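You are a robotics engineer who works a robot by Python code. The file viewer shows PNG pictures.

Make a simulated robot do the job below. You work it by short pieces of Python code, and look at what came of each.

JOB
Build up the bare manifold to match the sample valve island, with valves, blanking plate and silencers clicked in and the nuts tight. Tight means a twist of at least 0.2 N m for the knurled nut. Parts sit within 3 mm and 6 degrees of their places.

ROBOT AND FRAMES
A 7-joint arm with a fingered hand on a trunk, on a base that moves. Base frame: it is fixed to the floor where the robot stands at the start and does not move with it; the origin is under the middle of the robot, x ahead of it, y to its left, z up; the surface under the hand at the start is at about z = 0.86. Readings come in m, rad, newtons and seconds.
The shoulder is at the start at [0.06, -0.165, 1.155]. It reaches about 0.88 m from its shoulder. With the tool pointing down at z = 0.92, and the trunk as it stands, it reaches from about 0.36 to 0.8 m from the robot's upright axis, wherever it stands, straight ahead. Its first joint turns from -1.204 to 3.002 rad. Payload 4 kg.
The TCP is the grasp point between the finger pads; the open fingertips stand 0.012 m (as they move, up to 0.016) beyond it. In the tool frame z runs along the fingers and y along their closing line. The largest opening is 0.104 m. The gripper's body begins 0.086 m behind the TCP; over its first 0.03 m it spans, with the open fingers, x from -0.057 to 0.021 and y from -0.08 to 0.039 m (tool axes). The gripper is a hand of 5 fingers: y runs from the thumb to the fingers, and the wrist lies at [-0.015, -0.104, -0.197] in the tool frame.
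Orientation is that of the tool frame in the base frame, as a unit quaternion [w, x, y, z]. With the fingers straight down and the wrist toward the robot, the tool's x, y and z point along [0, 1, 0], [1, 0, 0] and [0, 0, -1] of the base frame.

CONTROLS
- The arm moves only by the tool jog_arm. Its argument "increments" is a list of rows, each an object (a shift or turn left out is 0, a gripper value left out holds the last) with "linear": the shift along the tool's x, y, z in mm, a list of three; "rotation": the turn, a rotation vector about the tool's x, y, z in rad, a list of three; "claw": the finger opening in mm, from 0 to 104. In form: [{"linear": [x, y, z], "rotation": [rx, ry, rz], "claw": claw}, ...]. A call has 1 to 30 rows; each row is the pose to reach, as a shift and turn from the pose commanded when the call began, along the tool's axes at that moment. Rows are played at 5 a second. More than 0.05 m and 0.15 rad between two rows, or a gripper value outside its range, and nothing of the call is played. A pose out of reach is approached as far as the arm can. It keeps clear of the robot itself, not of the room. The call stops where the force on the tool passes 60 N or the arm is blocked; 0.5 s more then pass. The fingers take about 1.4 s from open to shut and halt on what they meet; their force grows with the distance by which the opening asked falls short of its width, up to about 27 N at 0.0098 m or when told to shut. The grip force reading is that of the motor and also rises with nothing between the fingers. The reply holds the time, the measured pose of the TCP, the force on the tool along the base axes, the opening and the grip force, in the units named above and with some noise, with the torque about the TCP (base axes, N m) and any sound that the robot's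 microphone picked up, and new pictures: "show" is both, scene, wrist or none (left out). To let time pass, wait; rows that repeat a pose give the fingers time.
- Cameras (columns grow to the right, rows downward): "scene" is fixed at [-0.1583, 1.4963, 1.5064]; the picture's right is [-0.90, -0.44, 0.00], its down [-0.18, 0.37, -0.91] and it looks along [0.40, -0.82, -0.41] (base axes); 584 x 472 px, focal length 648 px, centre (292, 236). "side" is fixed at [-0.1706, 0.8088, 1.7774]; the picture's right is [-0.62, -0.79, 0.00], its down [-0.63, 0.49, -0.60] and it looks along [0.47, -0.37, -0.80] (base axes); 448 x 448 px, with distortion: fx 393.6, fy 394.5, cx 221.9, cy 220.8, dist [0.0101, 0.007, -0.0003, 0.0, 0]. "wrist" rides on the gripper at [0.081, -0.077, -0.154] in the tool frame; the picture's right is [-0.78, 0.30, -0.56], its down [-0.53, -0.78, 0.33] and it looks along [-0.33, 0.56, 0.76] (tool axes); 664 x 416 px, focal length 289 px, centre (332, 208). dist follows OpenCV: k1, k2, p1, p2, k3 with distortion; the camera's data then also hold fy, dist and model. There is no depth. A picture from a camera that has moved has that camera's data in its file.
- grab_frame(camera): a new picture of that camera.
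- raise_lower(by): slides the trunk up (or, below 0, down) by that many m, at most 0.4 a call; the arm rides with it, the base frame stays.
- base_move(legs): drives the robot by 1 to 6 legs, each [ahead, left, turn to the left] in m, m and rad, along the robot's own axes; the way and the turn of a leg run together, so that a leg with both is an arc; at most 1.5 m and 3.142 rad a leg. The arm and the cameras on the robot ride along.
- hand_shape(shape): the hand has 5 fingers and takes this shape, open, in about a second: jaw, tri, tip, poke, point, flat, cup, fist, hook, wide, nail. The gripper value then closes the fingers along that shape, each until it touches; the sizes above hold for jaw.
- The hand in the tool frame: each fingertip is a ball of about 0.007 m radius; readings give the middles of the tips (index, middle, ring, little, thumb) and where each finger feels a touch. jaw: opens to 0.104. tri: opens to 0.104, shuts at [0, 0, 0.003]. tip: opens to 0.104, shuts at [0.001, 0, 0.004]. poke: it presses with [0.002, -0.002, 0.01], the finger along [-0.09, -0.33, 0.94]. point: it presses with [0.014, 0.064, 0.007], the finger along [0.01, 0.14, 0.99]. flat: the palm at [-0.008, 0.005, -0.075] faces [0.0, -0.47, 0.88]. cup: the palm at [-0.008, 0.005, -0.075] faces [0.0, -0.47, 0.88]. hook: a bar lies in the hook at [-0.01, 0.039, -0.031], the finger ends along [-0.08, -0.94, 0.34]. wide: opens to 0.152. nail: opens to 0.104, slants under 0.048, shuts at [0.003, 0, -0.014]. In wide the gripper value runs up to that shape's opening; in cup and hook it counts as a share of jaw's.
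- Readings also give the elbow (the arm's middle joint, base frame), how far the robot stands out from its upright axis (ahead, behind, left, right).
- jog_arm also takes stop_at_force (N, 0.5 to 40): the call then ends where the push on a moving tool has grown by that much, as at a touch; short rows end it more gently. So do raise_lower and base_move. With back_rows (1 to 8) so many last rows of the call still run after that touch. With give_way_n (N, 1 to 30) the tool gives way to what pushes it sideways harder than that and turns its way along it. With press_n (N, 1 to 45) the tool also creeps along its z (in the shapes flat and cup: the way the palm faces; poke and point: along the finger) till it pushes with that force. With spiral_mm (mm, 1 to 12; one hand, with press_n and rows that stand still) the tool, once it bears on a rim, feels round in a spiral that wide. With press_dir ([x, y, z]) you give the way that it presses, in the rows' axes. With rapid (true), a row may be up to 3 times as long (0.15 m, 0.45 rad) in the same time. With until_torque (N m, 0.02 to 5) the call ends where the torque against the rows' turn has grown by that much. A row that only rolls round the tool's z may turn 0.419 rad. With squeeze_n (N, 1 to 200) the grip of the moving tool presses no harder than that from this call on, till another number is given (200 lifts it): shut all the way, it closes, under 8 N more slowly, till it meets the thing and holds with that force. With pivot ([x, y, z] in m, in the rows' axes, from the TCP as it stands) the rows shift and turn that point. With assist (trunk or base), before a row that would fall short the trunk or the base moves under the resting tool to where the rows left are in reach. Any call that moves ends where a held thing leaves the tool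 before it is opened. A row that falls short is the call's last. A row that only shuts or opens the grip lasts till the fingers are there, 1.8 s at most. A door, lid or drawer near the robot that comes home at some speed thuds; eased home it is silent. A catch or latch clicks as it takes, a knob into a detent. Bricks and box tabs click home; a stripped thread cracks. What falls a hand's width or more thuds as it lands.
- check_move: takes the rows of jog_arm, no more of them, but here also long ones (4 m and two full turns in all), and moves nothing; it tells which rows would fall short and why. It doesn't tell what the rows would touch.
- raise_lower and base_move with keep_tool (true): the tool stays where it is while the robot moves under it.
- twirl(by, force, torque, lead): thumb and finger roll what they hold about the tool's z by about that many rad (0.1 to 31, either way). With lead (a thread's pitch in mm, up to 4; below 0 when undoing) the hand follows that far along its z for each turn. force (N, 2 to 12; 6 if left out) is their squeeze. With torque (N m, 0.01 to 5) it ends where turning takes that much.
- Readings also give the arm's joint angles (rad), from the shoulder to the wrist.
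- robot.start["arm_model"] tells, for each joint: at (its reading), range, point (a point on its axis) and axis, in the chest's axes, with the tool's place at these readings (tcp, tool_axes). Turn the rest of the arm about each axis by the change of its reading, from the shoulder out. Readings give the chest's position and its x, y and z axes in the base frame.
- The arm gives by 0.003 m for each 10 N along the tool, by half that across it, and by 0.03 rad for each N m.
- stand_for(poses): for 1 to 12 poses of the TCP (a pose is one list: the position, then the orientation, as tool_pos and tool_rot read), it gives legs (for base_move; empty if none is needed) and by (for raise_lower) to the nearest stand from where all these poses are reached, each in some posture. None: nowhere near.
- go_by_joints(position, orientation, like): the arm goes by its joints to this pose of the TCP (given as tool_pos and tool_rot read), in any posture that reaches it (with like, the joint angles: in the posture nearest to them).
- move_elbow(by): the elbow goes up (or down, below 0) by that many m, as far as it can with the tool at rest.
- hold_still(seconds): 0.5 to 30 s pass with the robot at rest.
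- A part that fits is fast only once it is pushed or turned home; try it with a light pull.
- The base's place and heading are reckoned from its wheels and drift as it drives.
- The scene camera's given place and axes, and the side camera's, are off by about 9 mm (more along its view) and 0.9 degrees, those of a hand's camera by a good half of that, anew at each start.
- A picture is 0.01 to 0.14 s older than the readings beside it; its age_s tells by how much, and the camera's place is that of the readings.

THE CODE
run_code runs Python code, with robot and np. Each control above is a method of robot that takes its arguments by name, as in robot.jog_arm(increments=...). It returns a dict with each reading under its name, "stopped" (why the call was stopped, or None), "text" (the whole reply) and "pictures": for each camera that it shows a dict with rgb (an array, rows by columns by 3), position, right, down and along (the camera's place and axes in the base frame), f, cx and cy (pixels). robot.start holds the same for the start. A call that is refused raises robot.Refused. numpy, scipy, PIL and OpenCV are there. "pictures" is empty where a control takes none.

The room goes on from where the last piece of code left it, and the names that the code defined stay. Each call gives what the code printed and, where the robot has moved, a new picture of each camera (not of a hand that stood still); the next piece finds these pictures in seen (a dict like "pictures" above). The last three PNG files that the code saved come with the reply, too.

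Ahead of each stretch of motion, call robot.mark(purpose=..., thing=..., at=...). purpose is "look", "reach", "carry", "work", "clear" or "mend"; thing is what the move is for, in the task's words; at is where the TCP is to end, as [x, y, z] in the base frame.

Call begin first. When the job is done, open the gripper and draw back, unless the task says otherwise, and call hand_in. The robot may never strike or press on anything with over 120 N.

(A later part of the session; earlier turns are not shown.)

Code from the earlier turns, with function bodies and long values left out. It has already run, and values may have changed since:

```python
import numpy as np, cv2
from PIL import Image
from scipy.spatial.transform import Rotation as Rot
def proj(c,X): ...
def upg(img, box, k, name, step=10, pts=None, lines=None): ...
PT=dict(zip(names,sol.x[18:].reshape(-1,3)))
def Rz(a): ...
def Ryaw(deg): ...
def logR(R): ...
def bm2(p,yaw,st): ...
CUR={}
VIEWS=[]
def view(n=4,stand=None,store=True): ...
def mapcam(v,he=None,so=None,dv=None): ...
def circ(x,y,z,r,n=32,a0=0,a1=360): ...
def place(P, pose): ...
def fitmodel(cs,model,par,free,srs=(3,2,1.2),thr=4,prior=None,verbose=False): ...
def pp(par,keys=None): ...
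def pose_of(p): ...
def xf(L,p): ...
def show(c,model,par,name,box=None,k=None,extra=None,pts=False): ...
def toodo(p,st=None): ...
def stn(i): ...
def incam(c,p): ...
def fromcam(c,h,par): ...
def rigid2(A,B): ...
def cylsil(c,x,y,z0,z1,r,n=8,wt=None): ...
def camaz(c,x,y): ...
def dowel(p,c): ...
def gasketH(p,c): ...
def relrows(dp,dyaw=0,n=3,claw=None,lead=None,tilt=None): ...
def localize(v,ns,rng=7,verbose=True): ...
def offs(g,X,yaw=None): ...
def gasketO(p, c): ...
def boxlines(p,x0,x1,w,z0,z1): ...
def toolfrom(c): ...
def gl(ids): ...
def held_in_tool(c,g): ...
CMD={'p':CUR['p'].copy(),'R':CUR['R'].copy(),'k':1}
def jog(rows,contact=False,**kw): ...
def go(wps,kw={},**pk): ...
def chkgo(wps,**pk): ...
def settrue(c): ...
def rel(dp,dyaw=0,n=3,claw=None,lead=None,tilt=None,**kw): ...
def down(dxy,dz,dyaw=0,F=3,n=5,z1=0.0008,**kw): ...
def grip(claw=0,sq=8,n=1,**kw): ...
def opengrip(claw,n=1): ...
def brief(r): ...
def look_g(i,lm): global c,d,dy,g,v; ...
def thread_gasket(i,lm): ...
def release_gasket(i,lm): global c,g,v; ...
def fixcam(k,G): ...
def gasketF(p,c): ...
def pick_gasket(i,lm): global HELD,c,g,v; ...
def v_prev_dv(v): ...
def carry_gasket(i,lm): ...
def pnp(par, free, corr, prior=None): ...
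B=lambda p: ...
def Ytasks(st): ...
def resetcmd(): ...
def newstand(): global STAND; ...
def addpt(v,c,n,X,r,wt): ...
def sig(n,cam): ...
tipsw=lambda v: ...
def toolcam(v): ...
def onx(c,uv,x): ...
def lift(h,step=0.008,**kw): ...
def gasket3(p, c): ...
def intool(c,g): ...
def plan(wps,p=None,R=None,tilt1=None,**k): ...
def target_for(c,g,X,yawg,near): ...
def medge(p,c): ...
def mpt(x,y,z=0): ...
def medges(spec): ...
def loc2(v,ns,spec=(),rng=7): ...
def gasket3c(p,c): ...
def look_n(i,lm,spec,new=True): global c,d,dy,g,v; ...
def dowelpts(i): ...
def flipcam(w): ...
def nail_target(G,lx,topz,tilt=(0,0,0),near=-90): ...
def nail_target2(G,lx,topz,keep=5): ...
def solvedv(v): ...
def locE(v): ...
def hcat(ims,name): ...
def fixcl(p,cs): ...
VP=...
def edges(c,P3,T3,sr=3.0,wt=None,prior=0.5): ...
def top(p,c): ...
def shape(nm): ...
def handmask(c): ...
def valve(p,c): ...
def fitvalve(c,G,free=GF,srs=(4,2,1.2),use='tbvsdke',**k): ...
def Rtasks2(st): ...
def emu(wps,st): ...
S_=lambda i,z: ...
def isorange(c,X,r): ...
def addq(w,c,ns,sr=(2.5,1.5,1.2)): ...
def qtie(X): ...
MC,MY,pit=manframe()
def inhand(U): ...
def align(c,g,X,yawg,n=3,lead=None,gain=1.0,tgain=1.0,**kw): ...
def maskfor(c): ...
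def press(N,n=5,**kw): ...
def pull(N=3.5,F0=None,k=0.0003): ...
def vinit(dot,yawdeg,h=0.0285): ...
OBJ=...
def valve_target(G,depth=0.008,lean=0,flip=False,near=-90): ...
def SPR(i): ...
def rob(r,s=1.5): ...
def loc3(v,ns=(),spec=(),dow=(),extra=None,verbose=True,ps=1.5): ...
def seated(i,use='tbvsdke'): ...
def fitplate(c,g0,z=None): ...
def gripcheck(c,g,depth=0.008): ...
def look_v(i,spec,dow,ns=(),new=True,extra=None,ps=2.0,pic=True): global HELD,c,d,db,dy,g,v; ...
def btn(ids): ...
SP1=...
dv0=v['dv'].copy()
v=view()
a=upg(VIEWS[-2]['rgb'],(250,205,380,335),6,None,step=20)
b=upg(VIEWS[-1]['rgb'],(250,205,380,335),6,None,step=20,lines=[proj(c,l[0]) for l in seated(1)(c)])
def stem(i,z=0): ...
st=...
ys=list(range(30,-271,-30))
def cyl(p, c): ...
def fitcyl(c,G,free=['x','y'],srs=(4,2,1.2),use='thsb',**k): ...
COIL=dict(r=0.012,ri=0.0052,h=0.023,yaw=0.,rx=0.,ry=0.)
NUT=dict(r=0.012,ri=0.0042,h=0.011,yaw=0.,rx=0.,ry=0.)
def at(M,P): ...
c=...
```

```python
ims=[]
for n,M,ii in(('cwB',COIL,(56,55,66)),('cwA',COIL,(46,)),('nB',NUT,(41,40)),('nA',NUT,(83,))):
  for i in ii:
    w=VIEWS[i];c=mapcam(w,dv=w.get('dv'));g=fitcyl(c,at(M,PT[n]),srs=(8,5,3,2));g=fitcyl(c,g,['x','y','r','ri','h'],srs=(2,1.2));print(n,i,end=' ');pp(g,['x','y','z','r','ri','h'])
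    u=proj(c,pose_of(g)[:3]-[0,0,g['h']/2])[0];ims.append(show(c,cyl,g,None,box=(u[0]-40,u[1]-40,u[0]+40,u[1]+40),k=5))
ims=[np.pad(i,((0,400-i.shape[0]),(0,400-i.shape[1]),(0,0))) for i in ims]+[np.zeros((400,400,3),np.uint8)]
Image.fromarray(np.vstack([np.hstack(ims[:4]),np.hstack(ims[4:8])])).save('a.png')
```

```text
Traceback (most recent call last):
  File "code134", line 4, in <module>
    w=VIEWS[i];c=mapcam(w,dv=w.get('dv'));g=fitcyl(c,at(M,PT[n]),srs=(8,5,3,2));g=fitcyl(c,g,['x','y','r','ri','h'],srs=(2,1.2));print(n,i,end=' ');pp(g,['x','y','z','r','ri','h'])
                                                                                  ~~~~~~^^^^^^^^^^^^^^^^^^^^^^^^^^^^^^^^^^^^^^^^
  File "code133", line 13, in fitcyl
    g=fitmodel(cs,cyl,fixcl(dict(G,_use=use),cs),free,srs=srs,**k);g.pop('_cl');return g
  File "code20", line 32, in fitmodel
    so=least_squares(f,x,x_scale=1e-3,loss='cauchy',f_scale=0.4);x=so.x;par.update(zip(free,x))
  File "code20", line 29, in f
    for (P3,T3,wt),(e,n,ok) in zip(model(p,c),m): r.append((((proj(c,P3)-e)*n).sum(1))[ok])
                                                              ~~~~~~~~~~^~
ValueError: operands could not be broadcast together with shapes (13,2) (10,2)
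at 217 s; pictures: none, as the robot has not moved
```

```python
def cyl(p,c):
    _,R=place(np.zeros((1,3)),pose_of(p));cl=p['_cl'][id(c)] if '_cl' in p else R.T@(c['position']-pose_of(p)[:3])
    fc={'position':cl};az=camaz(fc,0,0);use=p.get('_use','thsb');L=[]
    if 't' in use: L.append(circ(0,0,0,p['r'],36)+(None,))
    if 'T' in use: L.append(circ(0,0,0,p['r'],20,az+95,az+265)+(None,))
    if 'h' in use: L.append(circ(0,0,0,p['ri'],20)+(None,))
    if 's' in use: L+=cylsil(fc,0,0,-p['h'],0,p['r'],p['ns'])
    if 'b' in use: L.append(circ(0,0,-p['h'],p['r'],18,az-80,az+80)+(None,))
    return xf(L,p)
COIL['ns']=10;NUT['ns']=5
ims=[]
for n,M,ii in(('cwB',COIL,(56,55,66)),('cwA',COIL,(46,)),('nB',NUT,(41,40)),('nA',NUT,(83,))):
  for i in ii:
    w=VIEWS[i];c=mapcam(w,dv=w.get('dv'));g=fitcyl(c,at(M,PT[n]),srs=(8,5,3,2));g=fitcyl(c,g,['x','y','r','ri','h'],srs=(2,1.2));print(n,i,end=' ');pp(g,['x','y','z','r','ri','h'])
    u=proj(c,pose_of(g)[:3]-[0,0,g['h']/2])[0];ims.append(show(c,cyl,g,None,box=(u[0]-40,u[1]-40,u[0]+40,u[1]+40),k=5))
ims=[np.pad(i[:400,:400],((0,400-min(400,i.shape[0])),(0,400-min(400,i.shape[1])),(0,0))) for i in ims]+[np.zeros((400,400,3),np.uint8)]
Image.fromarray(np.vstack([np.hstack(ims[:4]),np.hstack(ims[4:8])])).save('a.png')
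```

```text
cwB 56 {'r': 12.92, 'ri': 5.48, 'h': 23.28, 'x': 630.62, 'y': -88.01, 'z': 884.75} rms 0.19 n 93 {'x': 0.02, 'y': 0.02, 'r': 0.02, 'ri': 0.03, 'h': 0.55}
cwB 55 {'r': 12.99, 'ri': 5.47, 'h': 23.07, 'x': 630.79, 'y': -88.68, 'z': 884.75} rms 0.18 n 93 {'x': 0.03, 'y': 0.02, 'r': 0.02, 'ri': 0.04, 'h': 0.79}
cwB 66 {'r': 13.01, 'ri': 5.16, 'h': 23.83, 'x': 630.52, 'y': -88.46, 'z': 884.75} rms 0.19 n 92 {'x': 0.05, 'y': 0.07, 'r': 0.05, 'ri': 0.08, 'h': 0.15}
cwA 46 {'r': 13.05, 'ri': 5.33, 'h': 24.32, 'x': 308.96, 'y': 458.13, 'z': 884.75} rms 0.19 n 89 {'x': 0.05, 'y': 0.03, 'r': 0.03, 'ri': 0.05, 'h': 0.31}
nB 41 {'r': 11.95, 'ri': 4.4, 'h': 12.49, 'x': 379.21, 'y': 684.5, 'z': 872.48} rms 0.27 n 84 {'x': 0.04, 'y': 0.04, 'r': 0.03, 'ri': 0.06, 'h': 0.17}
nB 40 {'r': 11.92, 'ri': 4.49, 'h': 12.5, 'x': 379.33, 'y': 684.44, 'z': 872.48} rms 0.22 n 83 {'x': 0.04, 'y': 0.04, 'r': 0.03, 'ri': 0.06, 'h': 0.19}
nA 83 {'r': 12.1, 'ri': 3.72, 'h': 11.71, 'x': 265.78, 'y': 388.22, 'z': 872.45} rms 0.18 n 80 {'x': 0.09, 'y': 0.07, 'r': 0.07, 'ri': 0.09, 'h': 0.22}
at 217 s; pictures: a.png
```

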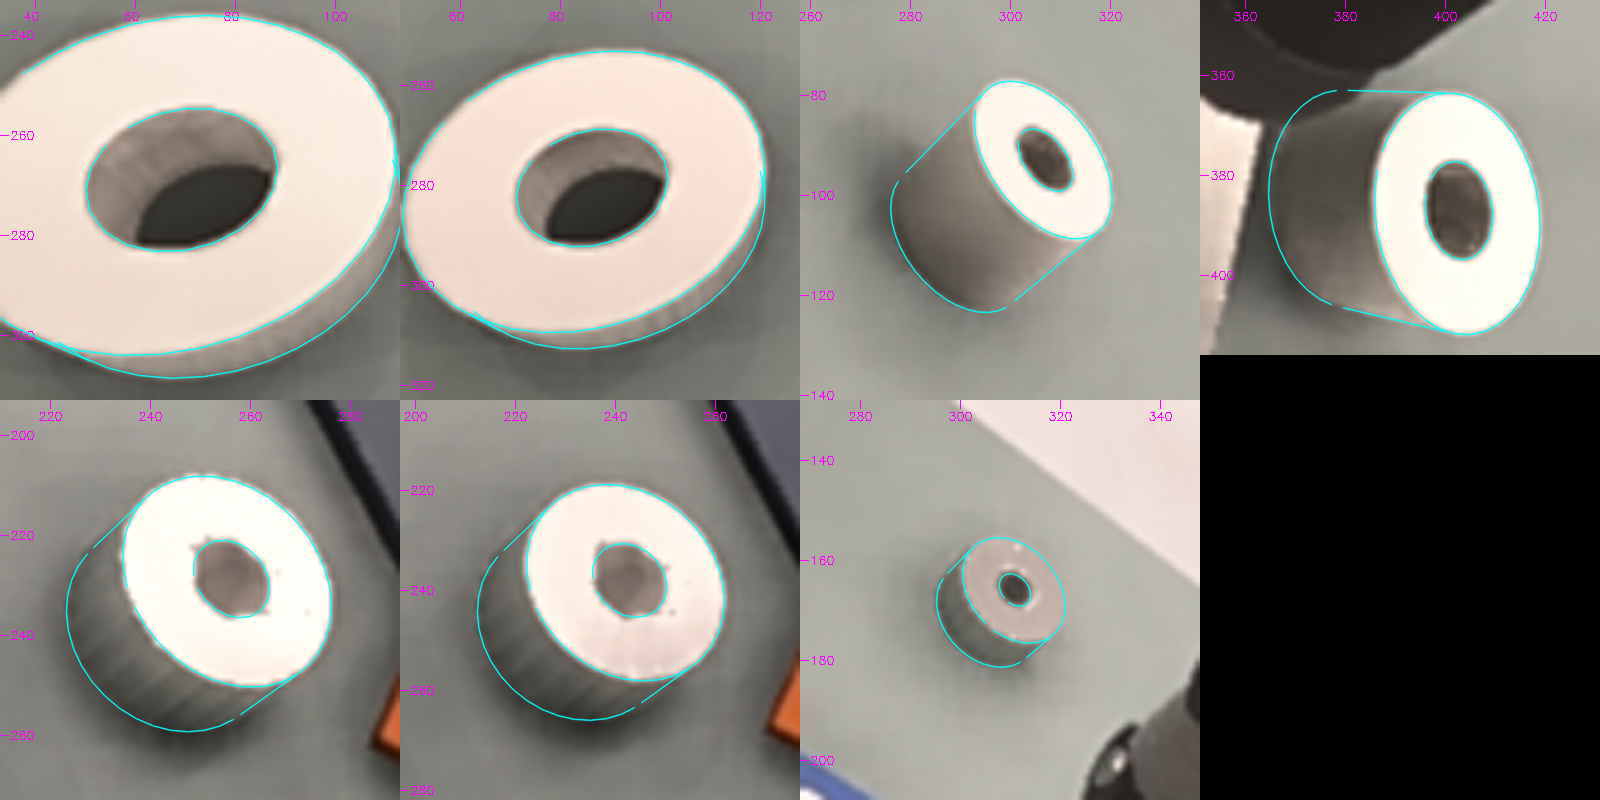

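```python
COIL.update(r=0.013,ri=0.0054,h=0.024);NUT.update(r=0.012,ri=0.0044,h=0.012)
def cyl_target(G,ty,depth=0.009,tip=(0,-0.001,0.0037)):
    return toodo(pose_of(G)[:3]-[0,0,depth])-Ryaw(ty)@np.array(tip)
print('cwA in manifold frame',Rz(-MY)@(PT['cwA']-MC) if len(MC)==3 else MC)
G=at(COIL,PT['cwA']);ty=-238;T=cyl_target(G,ty);print(T)
p=CUR['p'].copy()
wps=[(p+[0,0,0.045],CUR['yaw'],72),(p+[-0.015,0.008,0.066],CUR['yaw']-12,68),(T+[0.008,-0.004,0.10],ty+12,50),(T+[0,0,0.06],ty,44),(T+[0,0,0.028],ty,44)]
resetcmd();chkgo(wps)
robot.mark(purpose="clear",thing="green valve",at=[float(x) for x in p+[0,0,0.05]])
r=opengrip(72);resetcmd()
robot.mark(purpose="reach",thing="white coil",at=[float(x) for x in T])
path=plan(wps,p=CMD['p'],R=CMD['R'])
for w in path: print(np.round(w[0],3),round(w[3],1),round(w[2]),'thumb',np.round(w[0]+w[1]@[0,-w[2]/2000-0.008,0.011],3))
```

```text
cwA in manifold frame [-0.0765  0.1463 -0.0119]
[0.3085 0.4633 0.8794]
13 every row is in reach
fingertips at the last pose, as now bent (base frame): [[0.285, 0.485, 0.905], [0.299, 0.494, 0.906], [0.331, 0.473, 0.976], [0.342, 0.479, 0.981], [0.327, 0.434, 0.906]]
t218.6 p [0.3856 0.4179 0.9282] yaw -177.6 tilt [0.23 0.41] F [0.3, -0.6, -0.3] T [0.01, -0.01, 0.0] w 0.0728 g 0.1 q [ 1.47 -0.02 -1.73  1.05 -0.98  1.62  1.18]  {'mean force': [0.13, -0.43, -1.32], 'turn': [1.571, -5.061]}
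[0.386 0.418 0.939] -177.6 72 thumb [0.43  0.42  0.928]
[0.385 0.418 0.965] -178.4 72 thumb [0.429 0.42  0.954]
[0.377 0.423 0.983] -185.0 70 thumb [0.42  0.419 0.972]
[0.368 0.428 0.989] -191.8 67 thumb [0.409 0.42  0.979]
[0.358 0.434 0.988] -198.6 64 thumb [0.396 0.421 0.977]
[0.348 0.44  0.986] -205.5 60 thumb [0.382 0.424 0.975]
[0.337 0.447 0.984] -212.3 57 thumb [0.368 0.427 0.973]
[0.327 0.453 0.982] -219.1 53 thumb [0.354 0.431 0.971]
[0.318 0.458 0.976] -225.9 50 thumb [0.341 0.435 0.965]
[0.312 0.462 0.957] -232.8 47 thumb [0.331 0.437 0.946]
[0.309 0.463 0.932] -237.8 44 thumb [0.325 0.438 0.921]
[0.308 0.463 0.914] -238.0 44 thumb [0.324 0.438 0.903]
[0.308 0.463 0.907] -238.0 44 thumb [0.324 0.438 0.896]
at 219 s; pictures: scene, wrist, side
```

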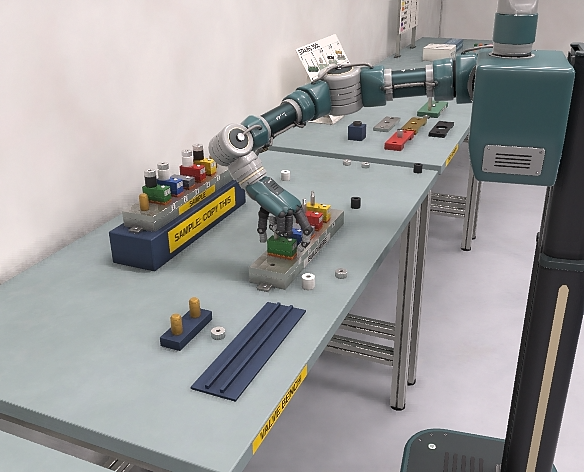

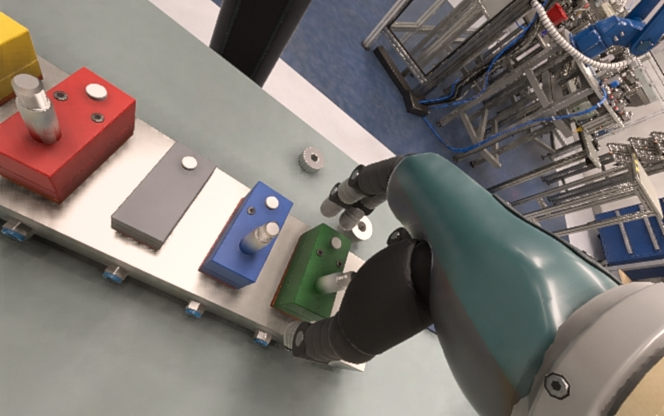

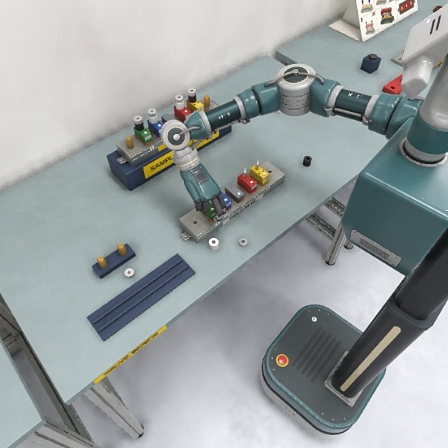

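```python
r=go(wps)
v=view();c=mapcam(v);c['mask']=maskfor(c)
g=fitcyl(c,G,srs=(8,5,3,2,1.2));pp(g,['x','y','z'])
g3=fitcyl(c,g,['x','y','z'],srs=(2,1.2));pp(g3,['x','y','z'])
show(c,cyl,g3,'a.png');print(CUR['fingertips']);print(intool(c,g)[0],intool(c,g3)[0])
```

```text
t221.5 p [0.3089 0.4628 0.9047] yaw 121.7 tilt [-0.14  0.08] F [-0.9, 0.4, 0.1] T [0.03, 0.03, 0.02] w 0.0434 g 0.1 q [ 1.55  0.16 -1.91  1.64 -1.18  0.68  2.42]  {'turn': [0.524, -6.283]}
   err mm [ 0.4 -0.5 -2.7]
{'x': 309.17, 'y': 457.2, 'z': 884.75} rms 0.16 n 92 {'x': 0.04, 'y': 0.04}
{'x': 309.24, 'y': 457.47, 'z': 884.25} rms 0.14 n 92 {'x': 0.07, 'y': 0.22, 'z': 0.41}
[[0.009, 0.0291, 0.0045], [-0.0084, 0.0289, 0.0037], [-0.0251, -0.0072, -0.0552], [-0.0364, -0.008, -0.062], [-0.0002, -0.0287, 0.0026]]
[ 0.0009 -0.002   0.0209] [ 0.0007 -0.0018  0.0214]
at 222 s; pictures: scene, wrist, side, a.png
```

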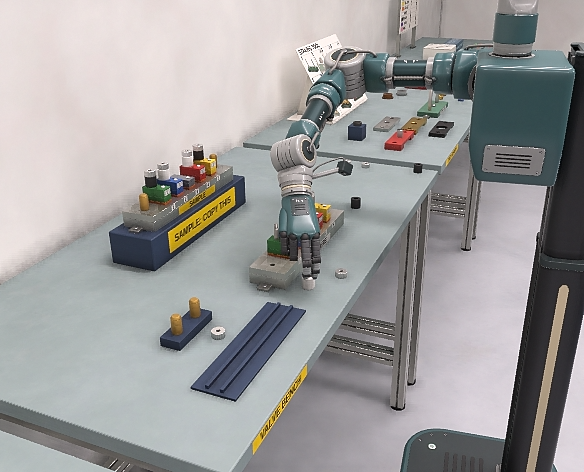

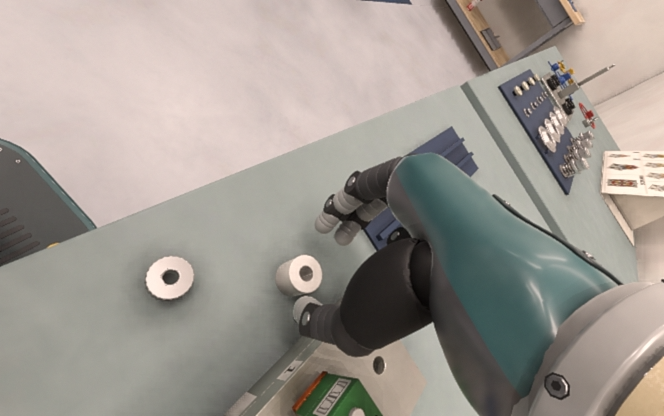

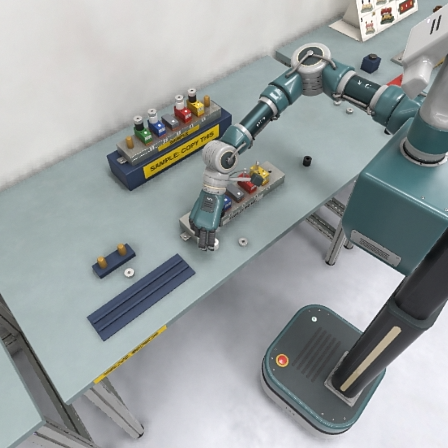

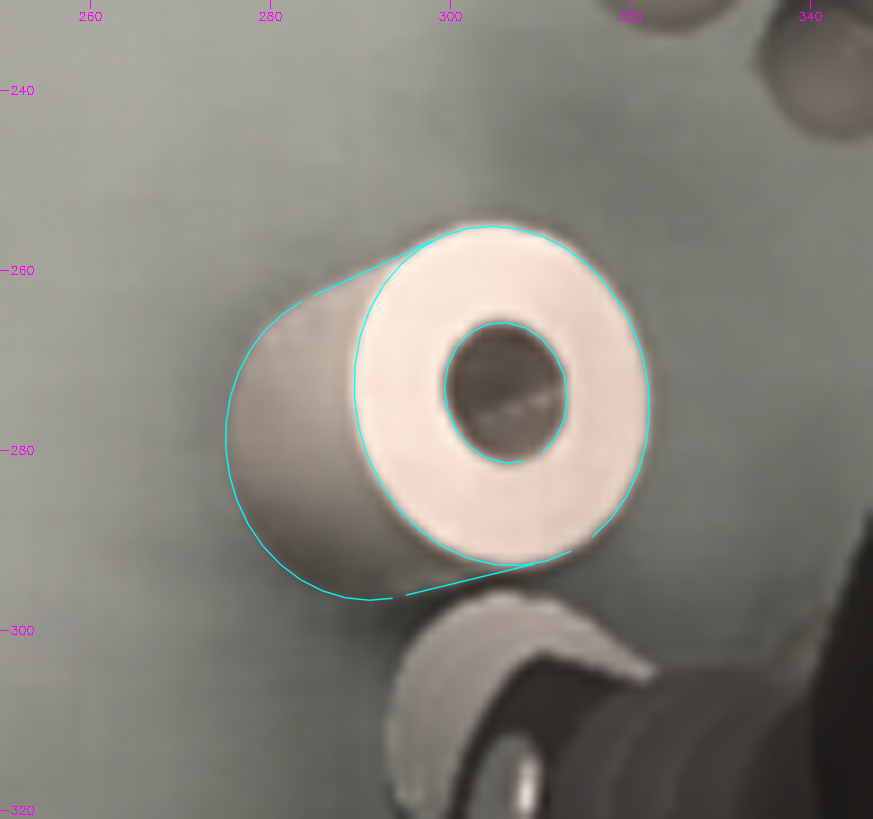

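```python
gn=fitcyl(c,at(NUT,PT['nA']),srs=(8,5,3,2,1.2));pp(gn,['x','y','z']);gn=fitcyl(c,gn,['x','y','z'],srs=(2,1.2));pp(gn,['x','y','z']);OBJ['nA']=gn
def totool(c,g,want,**kw):
    o=intool(c,g)[0];return rel(CUR['R']@(o-np.array(want)),**kw)
WC=(0,-0.001,-0.0053)
r=totool(c,g,WC,n=4,lead=3,claw=39)
v=view();c=mapcam(v);c['mask']=maskfor(c)
g=fitcyl(c,g,srs=(5,3,2,1.2));g3=fitcyl(c,g,['x','y','z'],srs=(2,1.2));pp(g3,['x','y','z'])
show(c,cyl,g3,'a.png');print(CUR['fingertips']);print(intool(c,g)[0],intool(c,g3)[0])
```

```text
{'x': 266.36, 'y': 387.52, 'z': 872.45} rms 0.28 n 83 {'x': 0.04, 'y': 0.04}
{'x': 266.34, 'y': 387.57, 'z': 872.18} rms 0.28 n 83 {'x': 0.05, 'y': 0.08, 'z': 0.45}
t222.8 p [0.3091 0.4632 0.8805] yaw 121.8 tilt [-0.06  0.22] F [-0.6, 0.8, -1.0] T [0.0, 0.0, -0.05] w 0.0376 g 0.2 q [ 1.5   0.15 -1.93  1.61 -1.2   0.66  2.39]  {'turn': [0.524, -6.283]}
   asked [ -0.3  -1.3 -26.2] moved [  0.2   0.4 -24.2]
{'x': 308.08, 'y': 457.63, 'z': 885.33} rms 0.17 n 94 {'x': 0.07, 'y': 0.22, 'z': 0.33}
[[0.0092, 0.0263, 0.003], [-0.0095, 0.026, 0.0044], [-0.0251, -0.0072, -0.0552], [-0.0364, -0.008, -0.062], [-0.0005, -0.027, 0.0034]]
[ 0.0006 -0.0004 -0.004 ] [ 0.0009 -0.0006 -0.0046]
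at 223 s; pictures: scene, wrist, side, a.png
```

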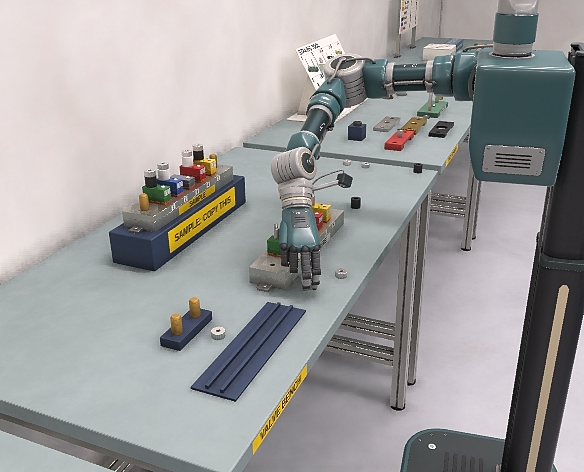

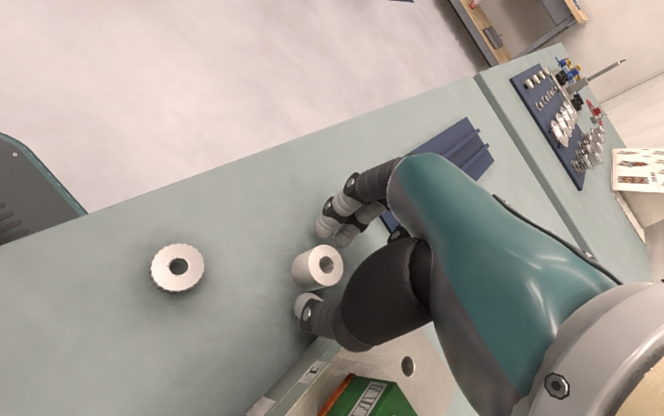

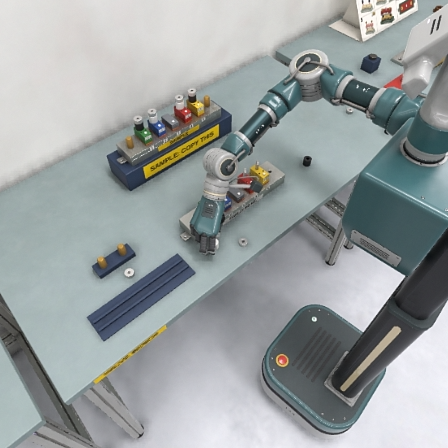

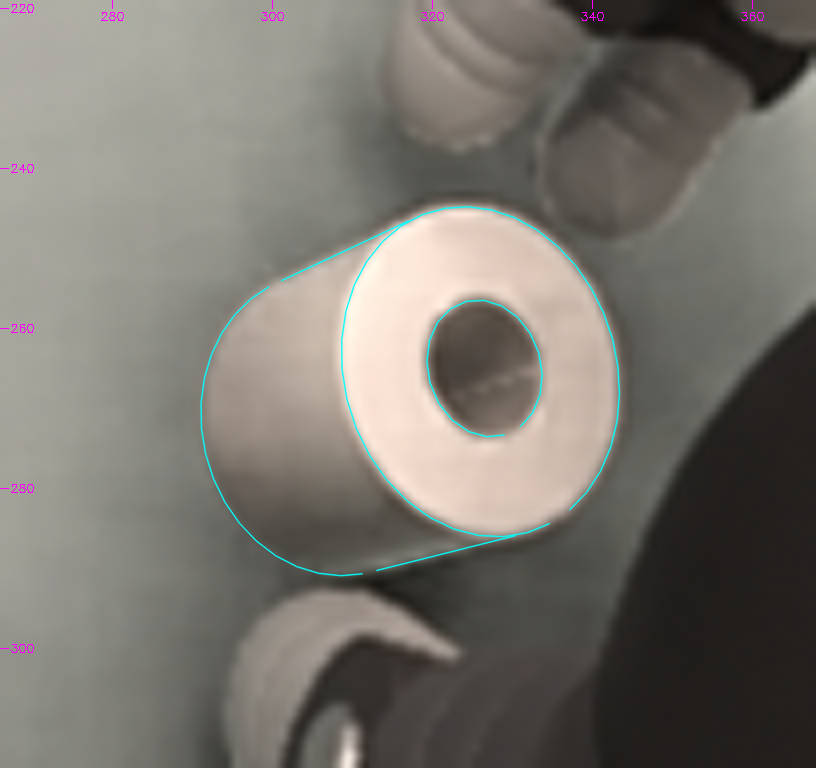

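```python
r=grip(0,10,2)
v=view();c=mapcam(v);c['mask']=maskfor(c)
g=fitcyl(c,g3,['x','y','z'],srs=(4,2,1.2));pp(g,['x','y','z']);print(intool(c,g)[0])
C5=['x','y','z','rx','ry'];g5=fitcyl(c,g,C5,srs=(2,1.2));pp(g5,C5)
show(c,cyl,g,'a.png');HELD=incam(c,g)
```

```text
t224.5 p [0.3088 0.4633 0.8806] yaw 121.8 tilt [-0.06  0.22] F [0.2, -0.6, -0.1] T [0.02, 0.0, -0.02] w 0.0196 g 10.0 q [ 1.5   0.15 -1.93  1.61 -1.2   0.66  2.4 ]  {'mean force': [-0.02, -0.04, -0.06], 'touch': [[0.0064, 0.012, 0.0039], [-0.0073, 0.0125, 0.0042], None, None, [-0.0006, -0.0106, 0.0037]], 'turn': [0.524, -6.283]}
   tips [[0.0087, 0.0169, 0.0036], [-0.0086, 0.0166, 0.0038], [-0.0246, -0.0071, -0.0609], [-0.0359, -0.0081, -0.0677], [0.0002, -0.0155, 0.0022]]
{'x': 306.99, 'y': 460.49, 'z': 884.85} rms 0.31 n 88 {'x': 0.09, 'y': 0.34, 'z': 0.48}
[ 0.0002  0.002  -0.004 ]
{'rx': 0.76, 'ry': -1.79, 'x': 306.81, 'y': 460.38, 'z': 884.96} rms 0.15 n 91 {'x': 0.08, 'y': 0.26, 'z': 0.38, 'rx': 0.32, 'ry': 0.25}
at 224 s; pictures: scene, wrist, side, a.png
```

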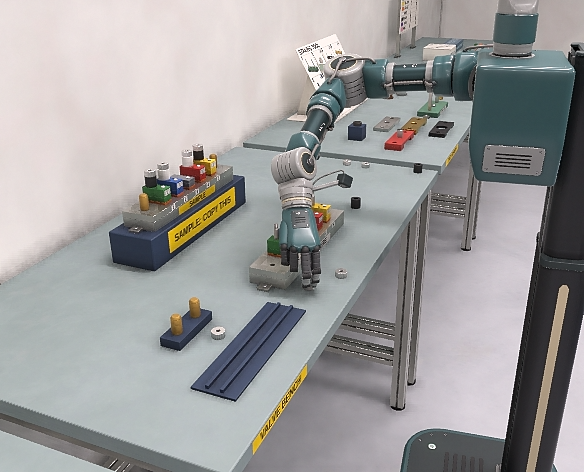

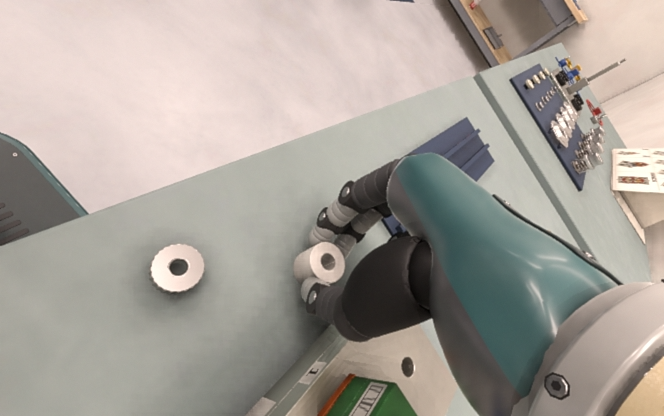

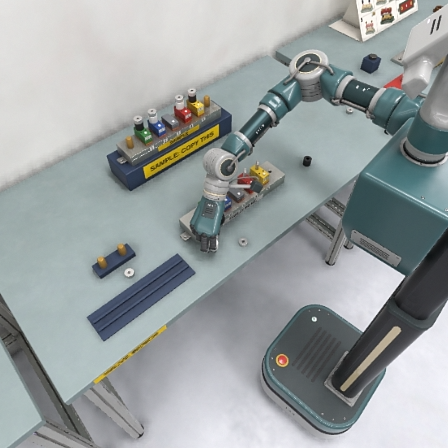

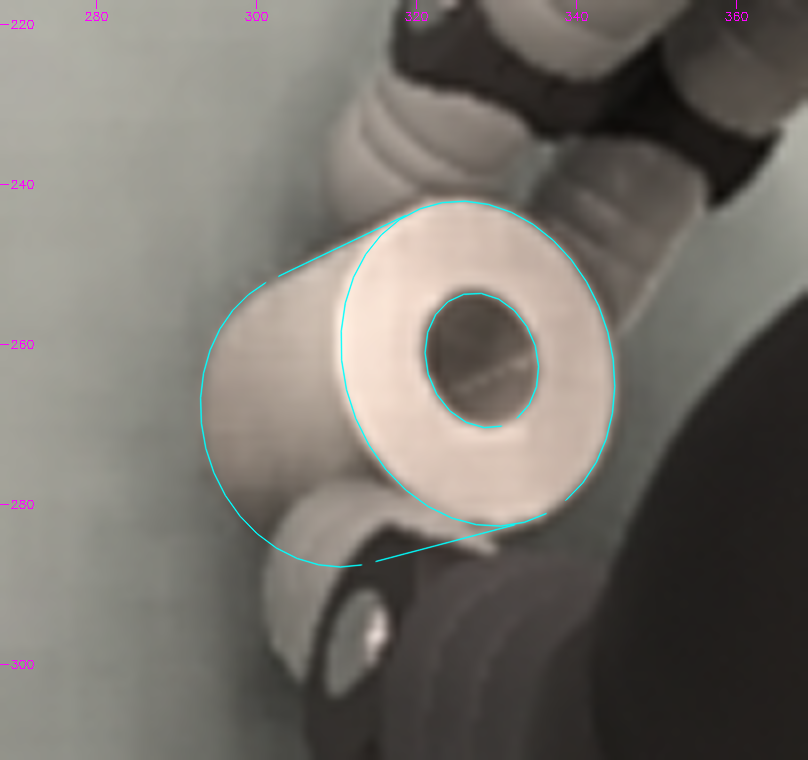

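```python
def maskC(c):
    m=np.zeros(c['avg'].shape[:2],np.uint8);cv2.fillPoly(m,[np.array([(299,287),(303,278),(313,274),(322,278),(334,283),(347,280),(362,248),(420,230),(420,370),(298,340)],np.int32)],1);return m>0
c['mask']=maskC(c);g5=fitcyl(c,g,C5,srs=(2,1.2));pp(g5,C5);g=fitcyl(c,g,['x','y','z'],srs=(2,1.2));HELD=incam(c,g)
def cyl_place(c,g,X,ty,level=True):
    o,Ri=intool(c,g);R=Ryaw(ty)
    if level:
        a=R@Ri[:,2];w=np.cross(a,[0,0,1]);R=Rot.from_rotvec(w).as_matrix()@R
    return toodo(X)-R@o,logR(R@Ryaw(ty).T)
ty=-200;T,tl=cyl_place(c,g,stem(2,0.0345+0.008+0.024),ty);print(T,tl)
p=CUR['p'].copy();resetcmd()
wps=[(p+[0,0,0.05],CUR['yaw'],None),(p+[0.01,-0.01,0.122],CUR['yaw']+10,None),(T+[0,0,0.012],ty,None),(T,ty,None)]
PK=dict(tilt1=tl,acc=0.011)
path=plan(wps,p=CMD['p'],R=CMD['R'],**PK)
for w in path: print(np.round(w[0],3),round(w[3],1))
robot.mark(purpose="carry",thing="white coil",at=[float(x) for x in T-[0,0,0.0425]])
r=go(wps,**PK)
v=view();v['dv']=np.array([1,1.0,-0.7,0,10,-1])/1000;c=mapcam(v,dv=v['dv'])
upg(c['rgb'],(0,60,560,416),2,'b.png',lines=[proj(c,l[0]) for l in medges([('b',-0.17,0.17),('f',-0.17,0.17)])+btn((1,2,3,4,5))(c)]+[proj(c,l[0]) for l in cyl(fromcam(c,HELD,COIL),c)],step=20)
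```

```text
{'rx': 0.77, 'ry': -1.86, 'x': 306.78, 'y': 460.22, 'z': 885.16} rms 0.13 n 71 {'x': 0.08, 'y': 0.3, 'z': 0.43, 'rx': 0.38, 'ry': 0.28}
[0.4045 0.3697 0.9923] [-0.0012  0.0029  0.    ]
[0.309 0.463 0.888] -238.2
[0.309 0.463 0.907] -238.2
[0.31  0.462 0.936] -237.0
[0.315 0.458 0.972] -232.5
[0.325 0.447 1.001] -226.3
[0.346 0.426 1.003] -219.1
[0.368 0.405 1.004] -212.0
[0.387 0.387 1.004] -205.9
[0.4   0.374 1.004] -201.6
[0.405 0.37  0.997] -200.0
[0.405 0.37  0.992] -200.0
t227.0 p [0.4056 0.3677 0.9933] yaw 160.0 tilt [-0.41 -0.01] F [-0.4, 1.0, -0.8] T [0.0, 0.0, 0.01] w 0.0191 g 10.1 q [ 1.57  0.25 -1.67  1.31 -0.9   1.48  1.53]  {'touch': [[0.0058, 0.0121, 0.0038], [-0.0072, 0.0121, 0.004], None, None, [0.0003, -0.0111, 0.0028]], 'turn': [1.222, -4.712]}
   err mm [ 1.1 -2.   1. ]
at 227 s; pictures: scene, wrist, side, b.png
```

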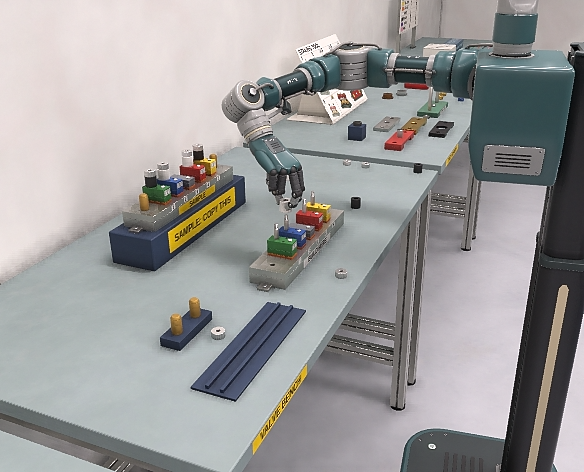

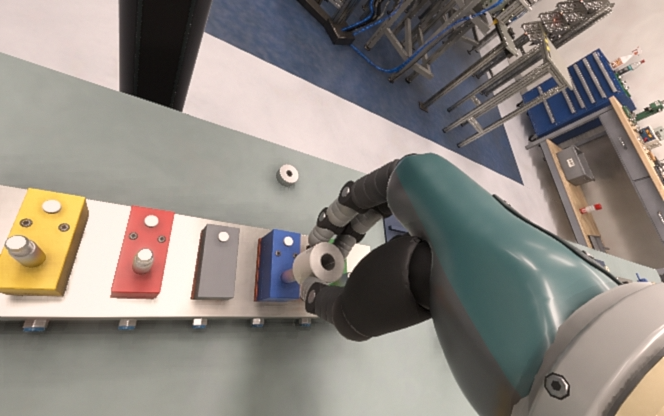

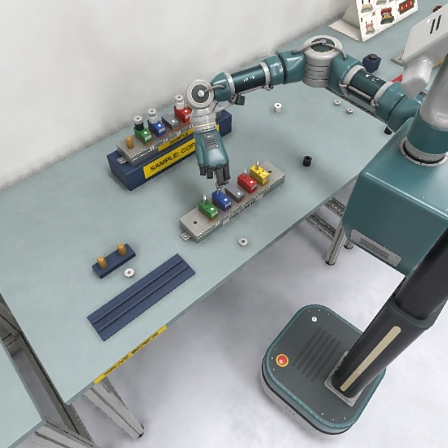

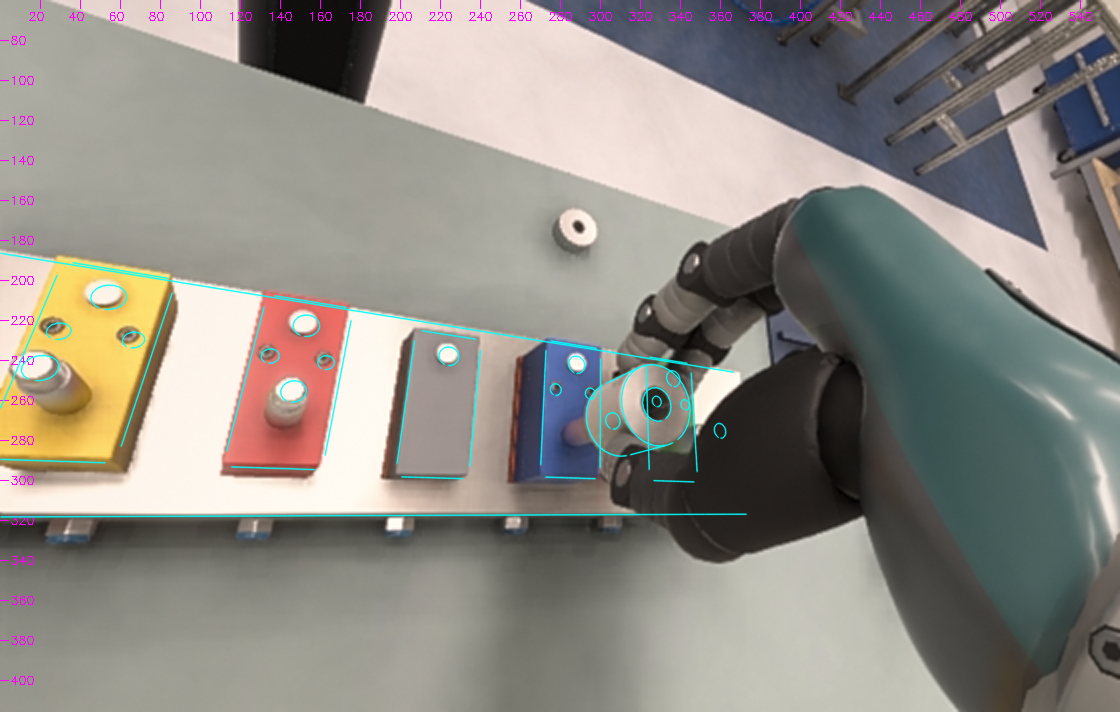

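```python
HAS={1:0,2:0,4:0,5:0}   # 0 bare stem, 1 coil, 2 coil and nut
SIL={}
VT=0.0333
def occl(cpos,P):
    """True where the line from P to the camera passes through a part of the island"""
    t=np.r_[np.linspace(0.0015,0.03,20),np.linspace(0.032,0.11,30)];d=cpos-P;d/=np.linalg.norm(d,axis=1)[:,None]
    Q=P[:,None]+d[:,None]*t[None,:,None];hit=np.zeros(Q.shape[:2],bool)
    for i in range(1,6):
        q=(Q-stn(i))@Rz(MY);top=VT if i!=3 else 0.0215
        hit|=(q[...,0]>-0.0275)&(q[...,0]<0.0295)&(np.abs(q[...,1])<0.0135)&(q[...,2]<top-0.0002)&(q[...,2]>0)
        if i!=3:
            rr=np.hypot(q[...,0]-0.013,q[...,1]);z=q[...,2]-VT
            hit|=(rr<0.0045)&(z>0)&(z<0.034)
            if HAS[i]>=1: hit|=(rr<0.0128)&(z>0)&(z<0.0238)
            if HAS[i]>=2: hit|=(rr<0.0118)&(z>0)&(z<0.0358)
    return hit.any(1)
def island(ids=(1,2,3,4,5),ends=True,skip=(),mask=None):
    def ex(c):
        L=[l+(None,) for l in medges([('b',-0.17,-0.06),('b',-0.06,0.06),('b',0.06,0.17),('f',-0.17,-0.06),('f',-0.06,0.06),('f',0.06,0.17)]+([('r',-0.035,0.036),('l',-0.035,0.036)] if ends else []))]
        for i in ids:
            G=dict(VP,x=stn(i)[0],y=stn(i)[1],z=stn(i)[2]+(VT if i!=3 else 0.0215),yaw=MY,_use=('tsd'+('ek' if HAS[i]==0 else '')) if i!=3 else 'td');L+=valve(G,c)
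            if i!=3 and i not in skip:
                if HAS[i]==1: L+=cyl(dict(at(COIL,stem(i,0.024)),_use='ts'),c)+[circ(*stem(i,0.0345),0.003,16)+(None,)]
                if HAS[i]==2: L+=cyl(dict(at(COIL,stem(i,0.024)),_use='s'),c)+cyl(dict(at(NUT,stem(i,0.036)),_use='th'),c)
        out=[]
        for P,T_,w in L:
            u=proj(c,P);H,W=c['avg'].shape[:2];ok=(u[:,0]>5)&(u[:,0]<W-5)&(u[:,1]>5)&(u[:,1]<H-5)&((P-c['position'])@c['R'][:,2]>0.03)
            if mask is not None:
                ij=np.clip(u.astype(int),0,[W-1,H-1]);ok&=~mask[ij[:,1],ij[:,0]]
            ok&=~occl(c['position'],P)
            if ok.sum()>=3: out.append((P[ok],T_[ok],w))
        return out
    return ex
def handmask2(v,held=None):
    m=np.zeros(v['avg'].shape[:2],np.uint8)
    cv2.fillPoly(m,[np.array([(305,245),(312,215),(340,180),(385,150),(440,148),(520,195),(664,280),(664,416),(470,416),(425,325),(370,345),(335,340),(298,315),(298,280)],np.int32)],1)
    if held is not None:
        cv2.fillConvexPoly(m,cv2.convexHull(np.concatenate(held).astype(np.int32)),1)
    return cv2.dilate(m,np.ones((5,5),np.uint8))>0
def look_c(X,M,new=True,dv0=None,ps=2.5,pic=True,use='thsb',mk=None,isl={}):
    """X: map point that the axis of the held part has to meet"""
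    global v,c,g,g5,HELD,db
    if new:
        if dv0 is None: dv0=v.get('dv')
        v=view()
    if dv0 is not None: v['dv']=np.array(dv0).copy()
    c=mapcam(v,dv=v.get('dv'));g0=fromcam(c,HELD,M)
    m=handmask2(v,[proj(c,l[0]) for l in cyl(g0,c)])
    c=loc3(v,(),(),(),island(mask=m,**isl),ps=ps);c['mask']=(mk or maskC)(c);g0=fromcam(c,HELD,M)
    g=fitcyl(c,g0,['x','y','z'],srs=(3,2,1.2),use=use,prior={'z':(g0['z'],0.0004)});g5=fitcyl(c,g,C5,srs=(2,1.2),use=use,prior={'z':(g0['z'],0.0004)})
    for nm,q in(('pred',g0),('fit3',g),('fit5',g5)):
        P,R=place(np.array([[0,0,0],[0,0,-M['h']]]),pose_of(q));print('  ',nm,'top',np.round((P[0]-X)*1000,2),'bottom',np.round((P[1]-X)*1000,2),'axis',np.round(np.degrees(R[:2,2]),1),'in tool',np.round(intool(c,q)[0]*1000,1),'rms %.2f'%q.get('_rms',0))
    db=P[1]-X
    if pic: upg(c['rgb'],(90,140,410,380),4,'a.png',lines=[proj(c,P) for P in c['_L']]+[proj(c,l[0]) for l in cyl(dict(g5,_use=use),c)],step=20)
look_c(stem(2,0.0345),COIL,new=False)
```

```text
loc [] pt rms 0.00 edges 544 med 0.26 dv [ 0.7  1.7 -3.   2.3  4.6  0.1]
   pred top [ 1.07 -1.49 30.91] bottom [ 0.83 -1.42  6.91] axis [ 0.6 -0.2] in tool [ 0.3  1.9 -4.2] rms 0.00
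   fit3 top [ 1.15 -1.77 30.91] bottom [ 0.91 -1.7   6.91] axis [ 0.6 -0.2] in tool [ 0.5  1.8 -4.2] rms 0.20
   fit5 top [ 1.13 -1.98 31.18] bottom [ 1.45 -1.79  7.18] axis [-0.8 -0.5] in tool [ 0.7  1.7 -4.4] rms 0.21
at 227 s; pictures: a.png
```

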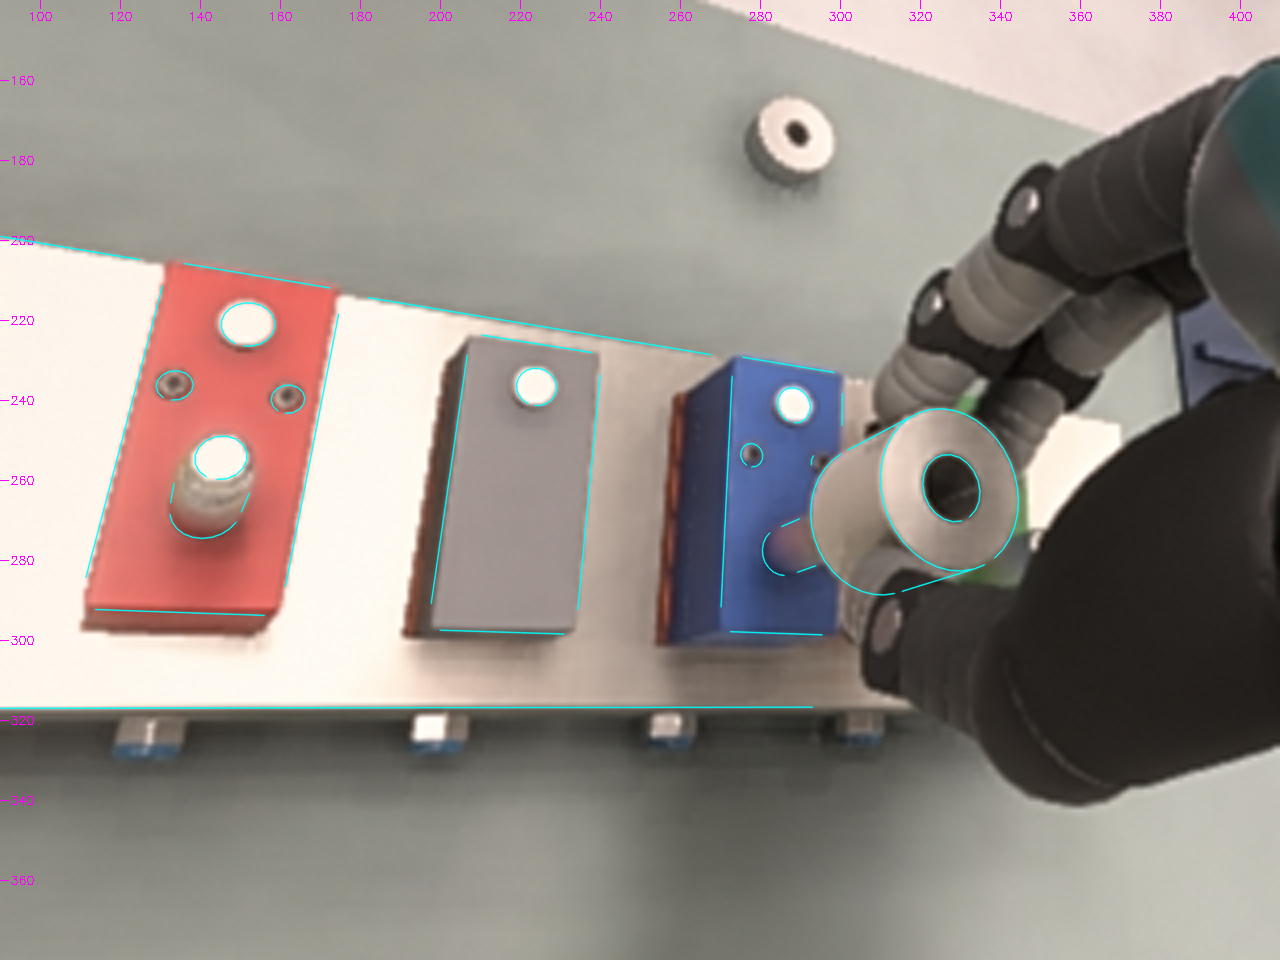

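```python
HELD=incam(c,g)
r=down([-0.0011,0.0015],0.014,F=3,n=4,z1=0.002)
look_c(stem(2,0.0345),COIL)
```

```text
t228.5 p [0.4037 0.3703 0.9785] yaw 159.8 tilt [-0.44 -0.17] F [0.3, 0.2, -0.8] T [-0.04, 0.0, 0.02] w 0.0191 g 10.1 q [ 1.55  0.24 -1.68  1.31 -0.91  1.46  1.52]  {'touch': [[0.0061, 0.0128, 0.0046], [-0.0072, 0.0126, 0.0039], None, None, [0.0002, -0.0118, 0.0029]], 'turn': [1.222, -4.712]}
   asked [ -1.1   1.5 -14. ] moved [ -1.9   2.6 -14.8]
   loc [] pt rms 0.00 edges 488 med 0.28 dv [ 1.3  0.7 -1.2  1.3  7.4 -0.9]
   pred top [-0.57  1.17 17.39] bottom [-0.79  1.19 -6.61] axis [ 0.5 -0.1] in tool [ 0.5  1.8 -4.2] rms 0.00
   fit3 top [-0.53  1.17 17.42] bottom [-0.75  1.19 -6.58] axis [ 0.5 -0.1] in tool [ 0.5  1.7 -4.2] rms 0.22
   fit5 top [-0.54  0.96 17.71] bottom [-0.19  1.05 -6.29] axis [-0.8 -0.2] in tool [ 0.7  1.7 -4.5] rms 0.17
at 229 s; pictures: scene, wrist, side, a.png
```

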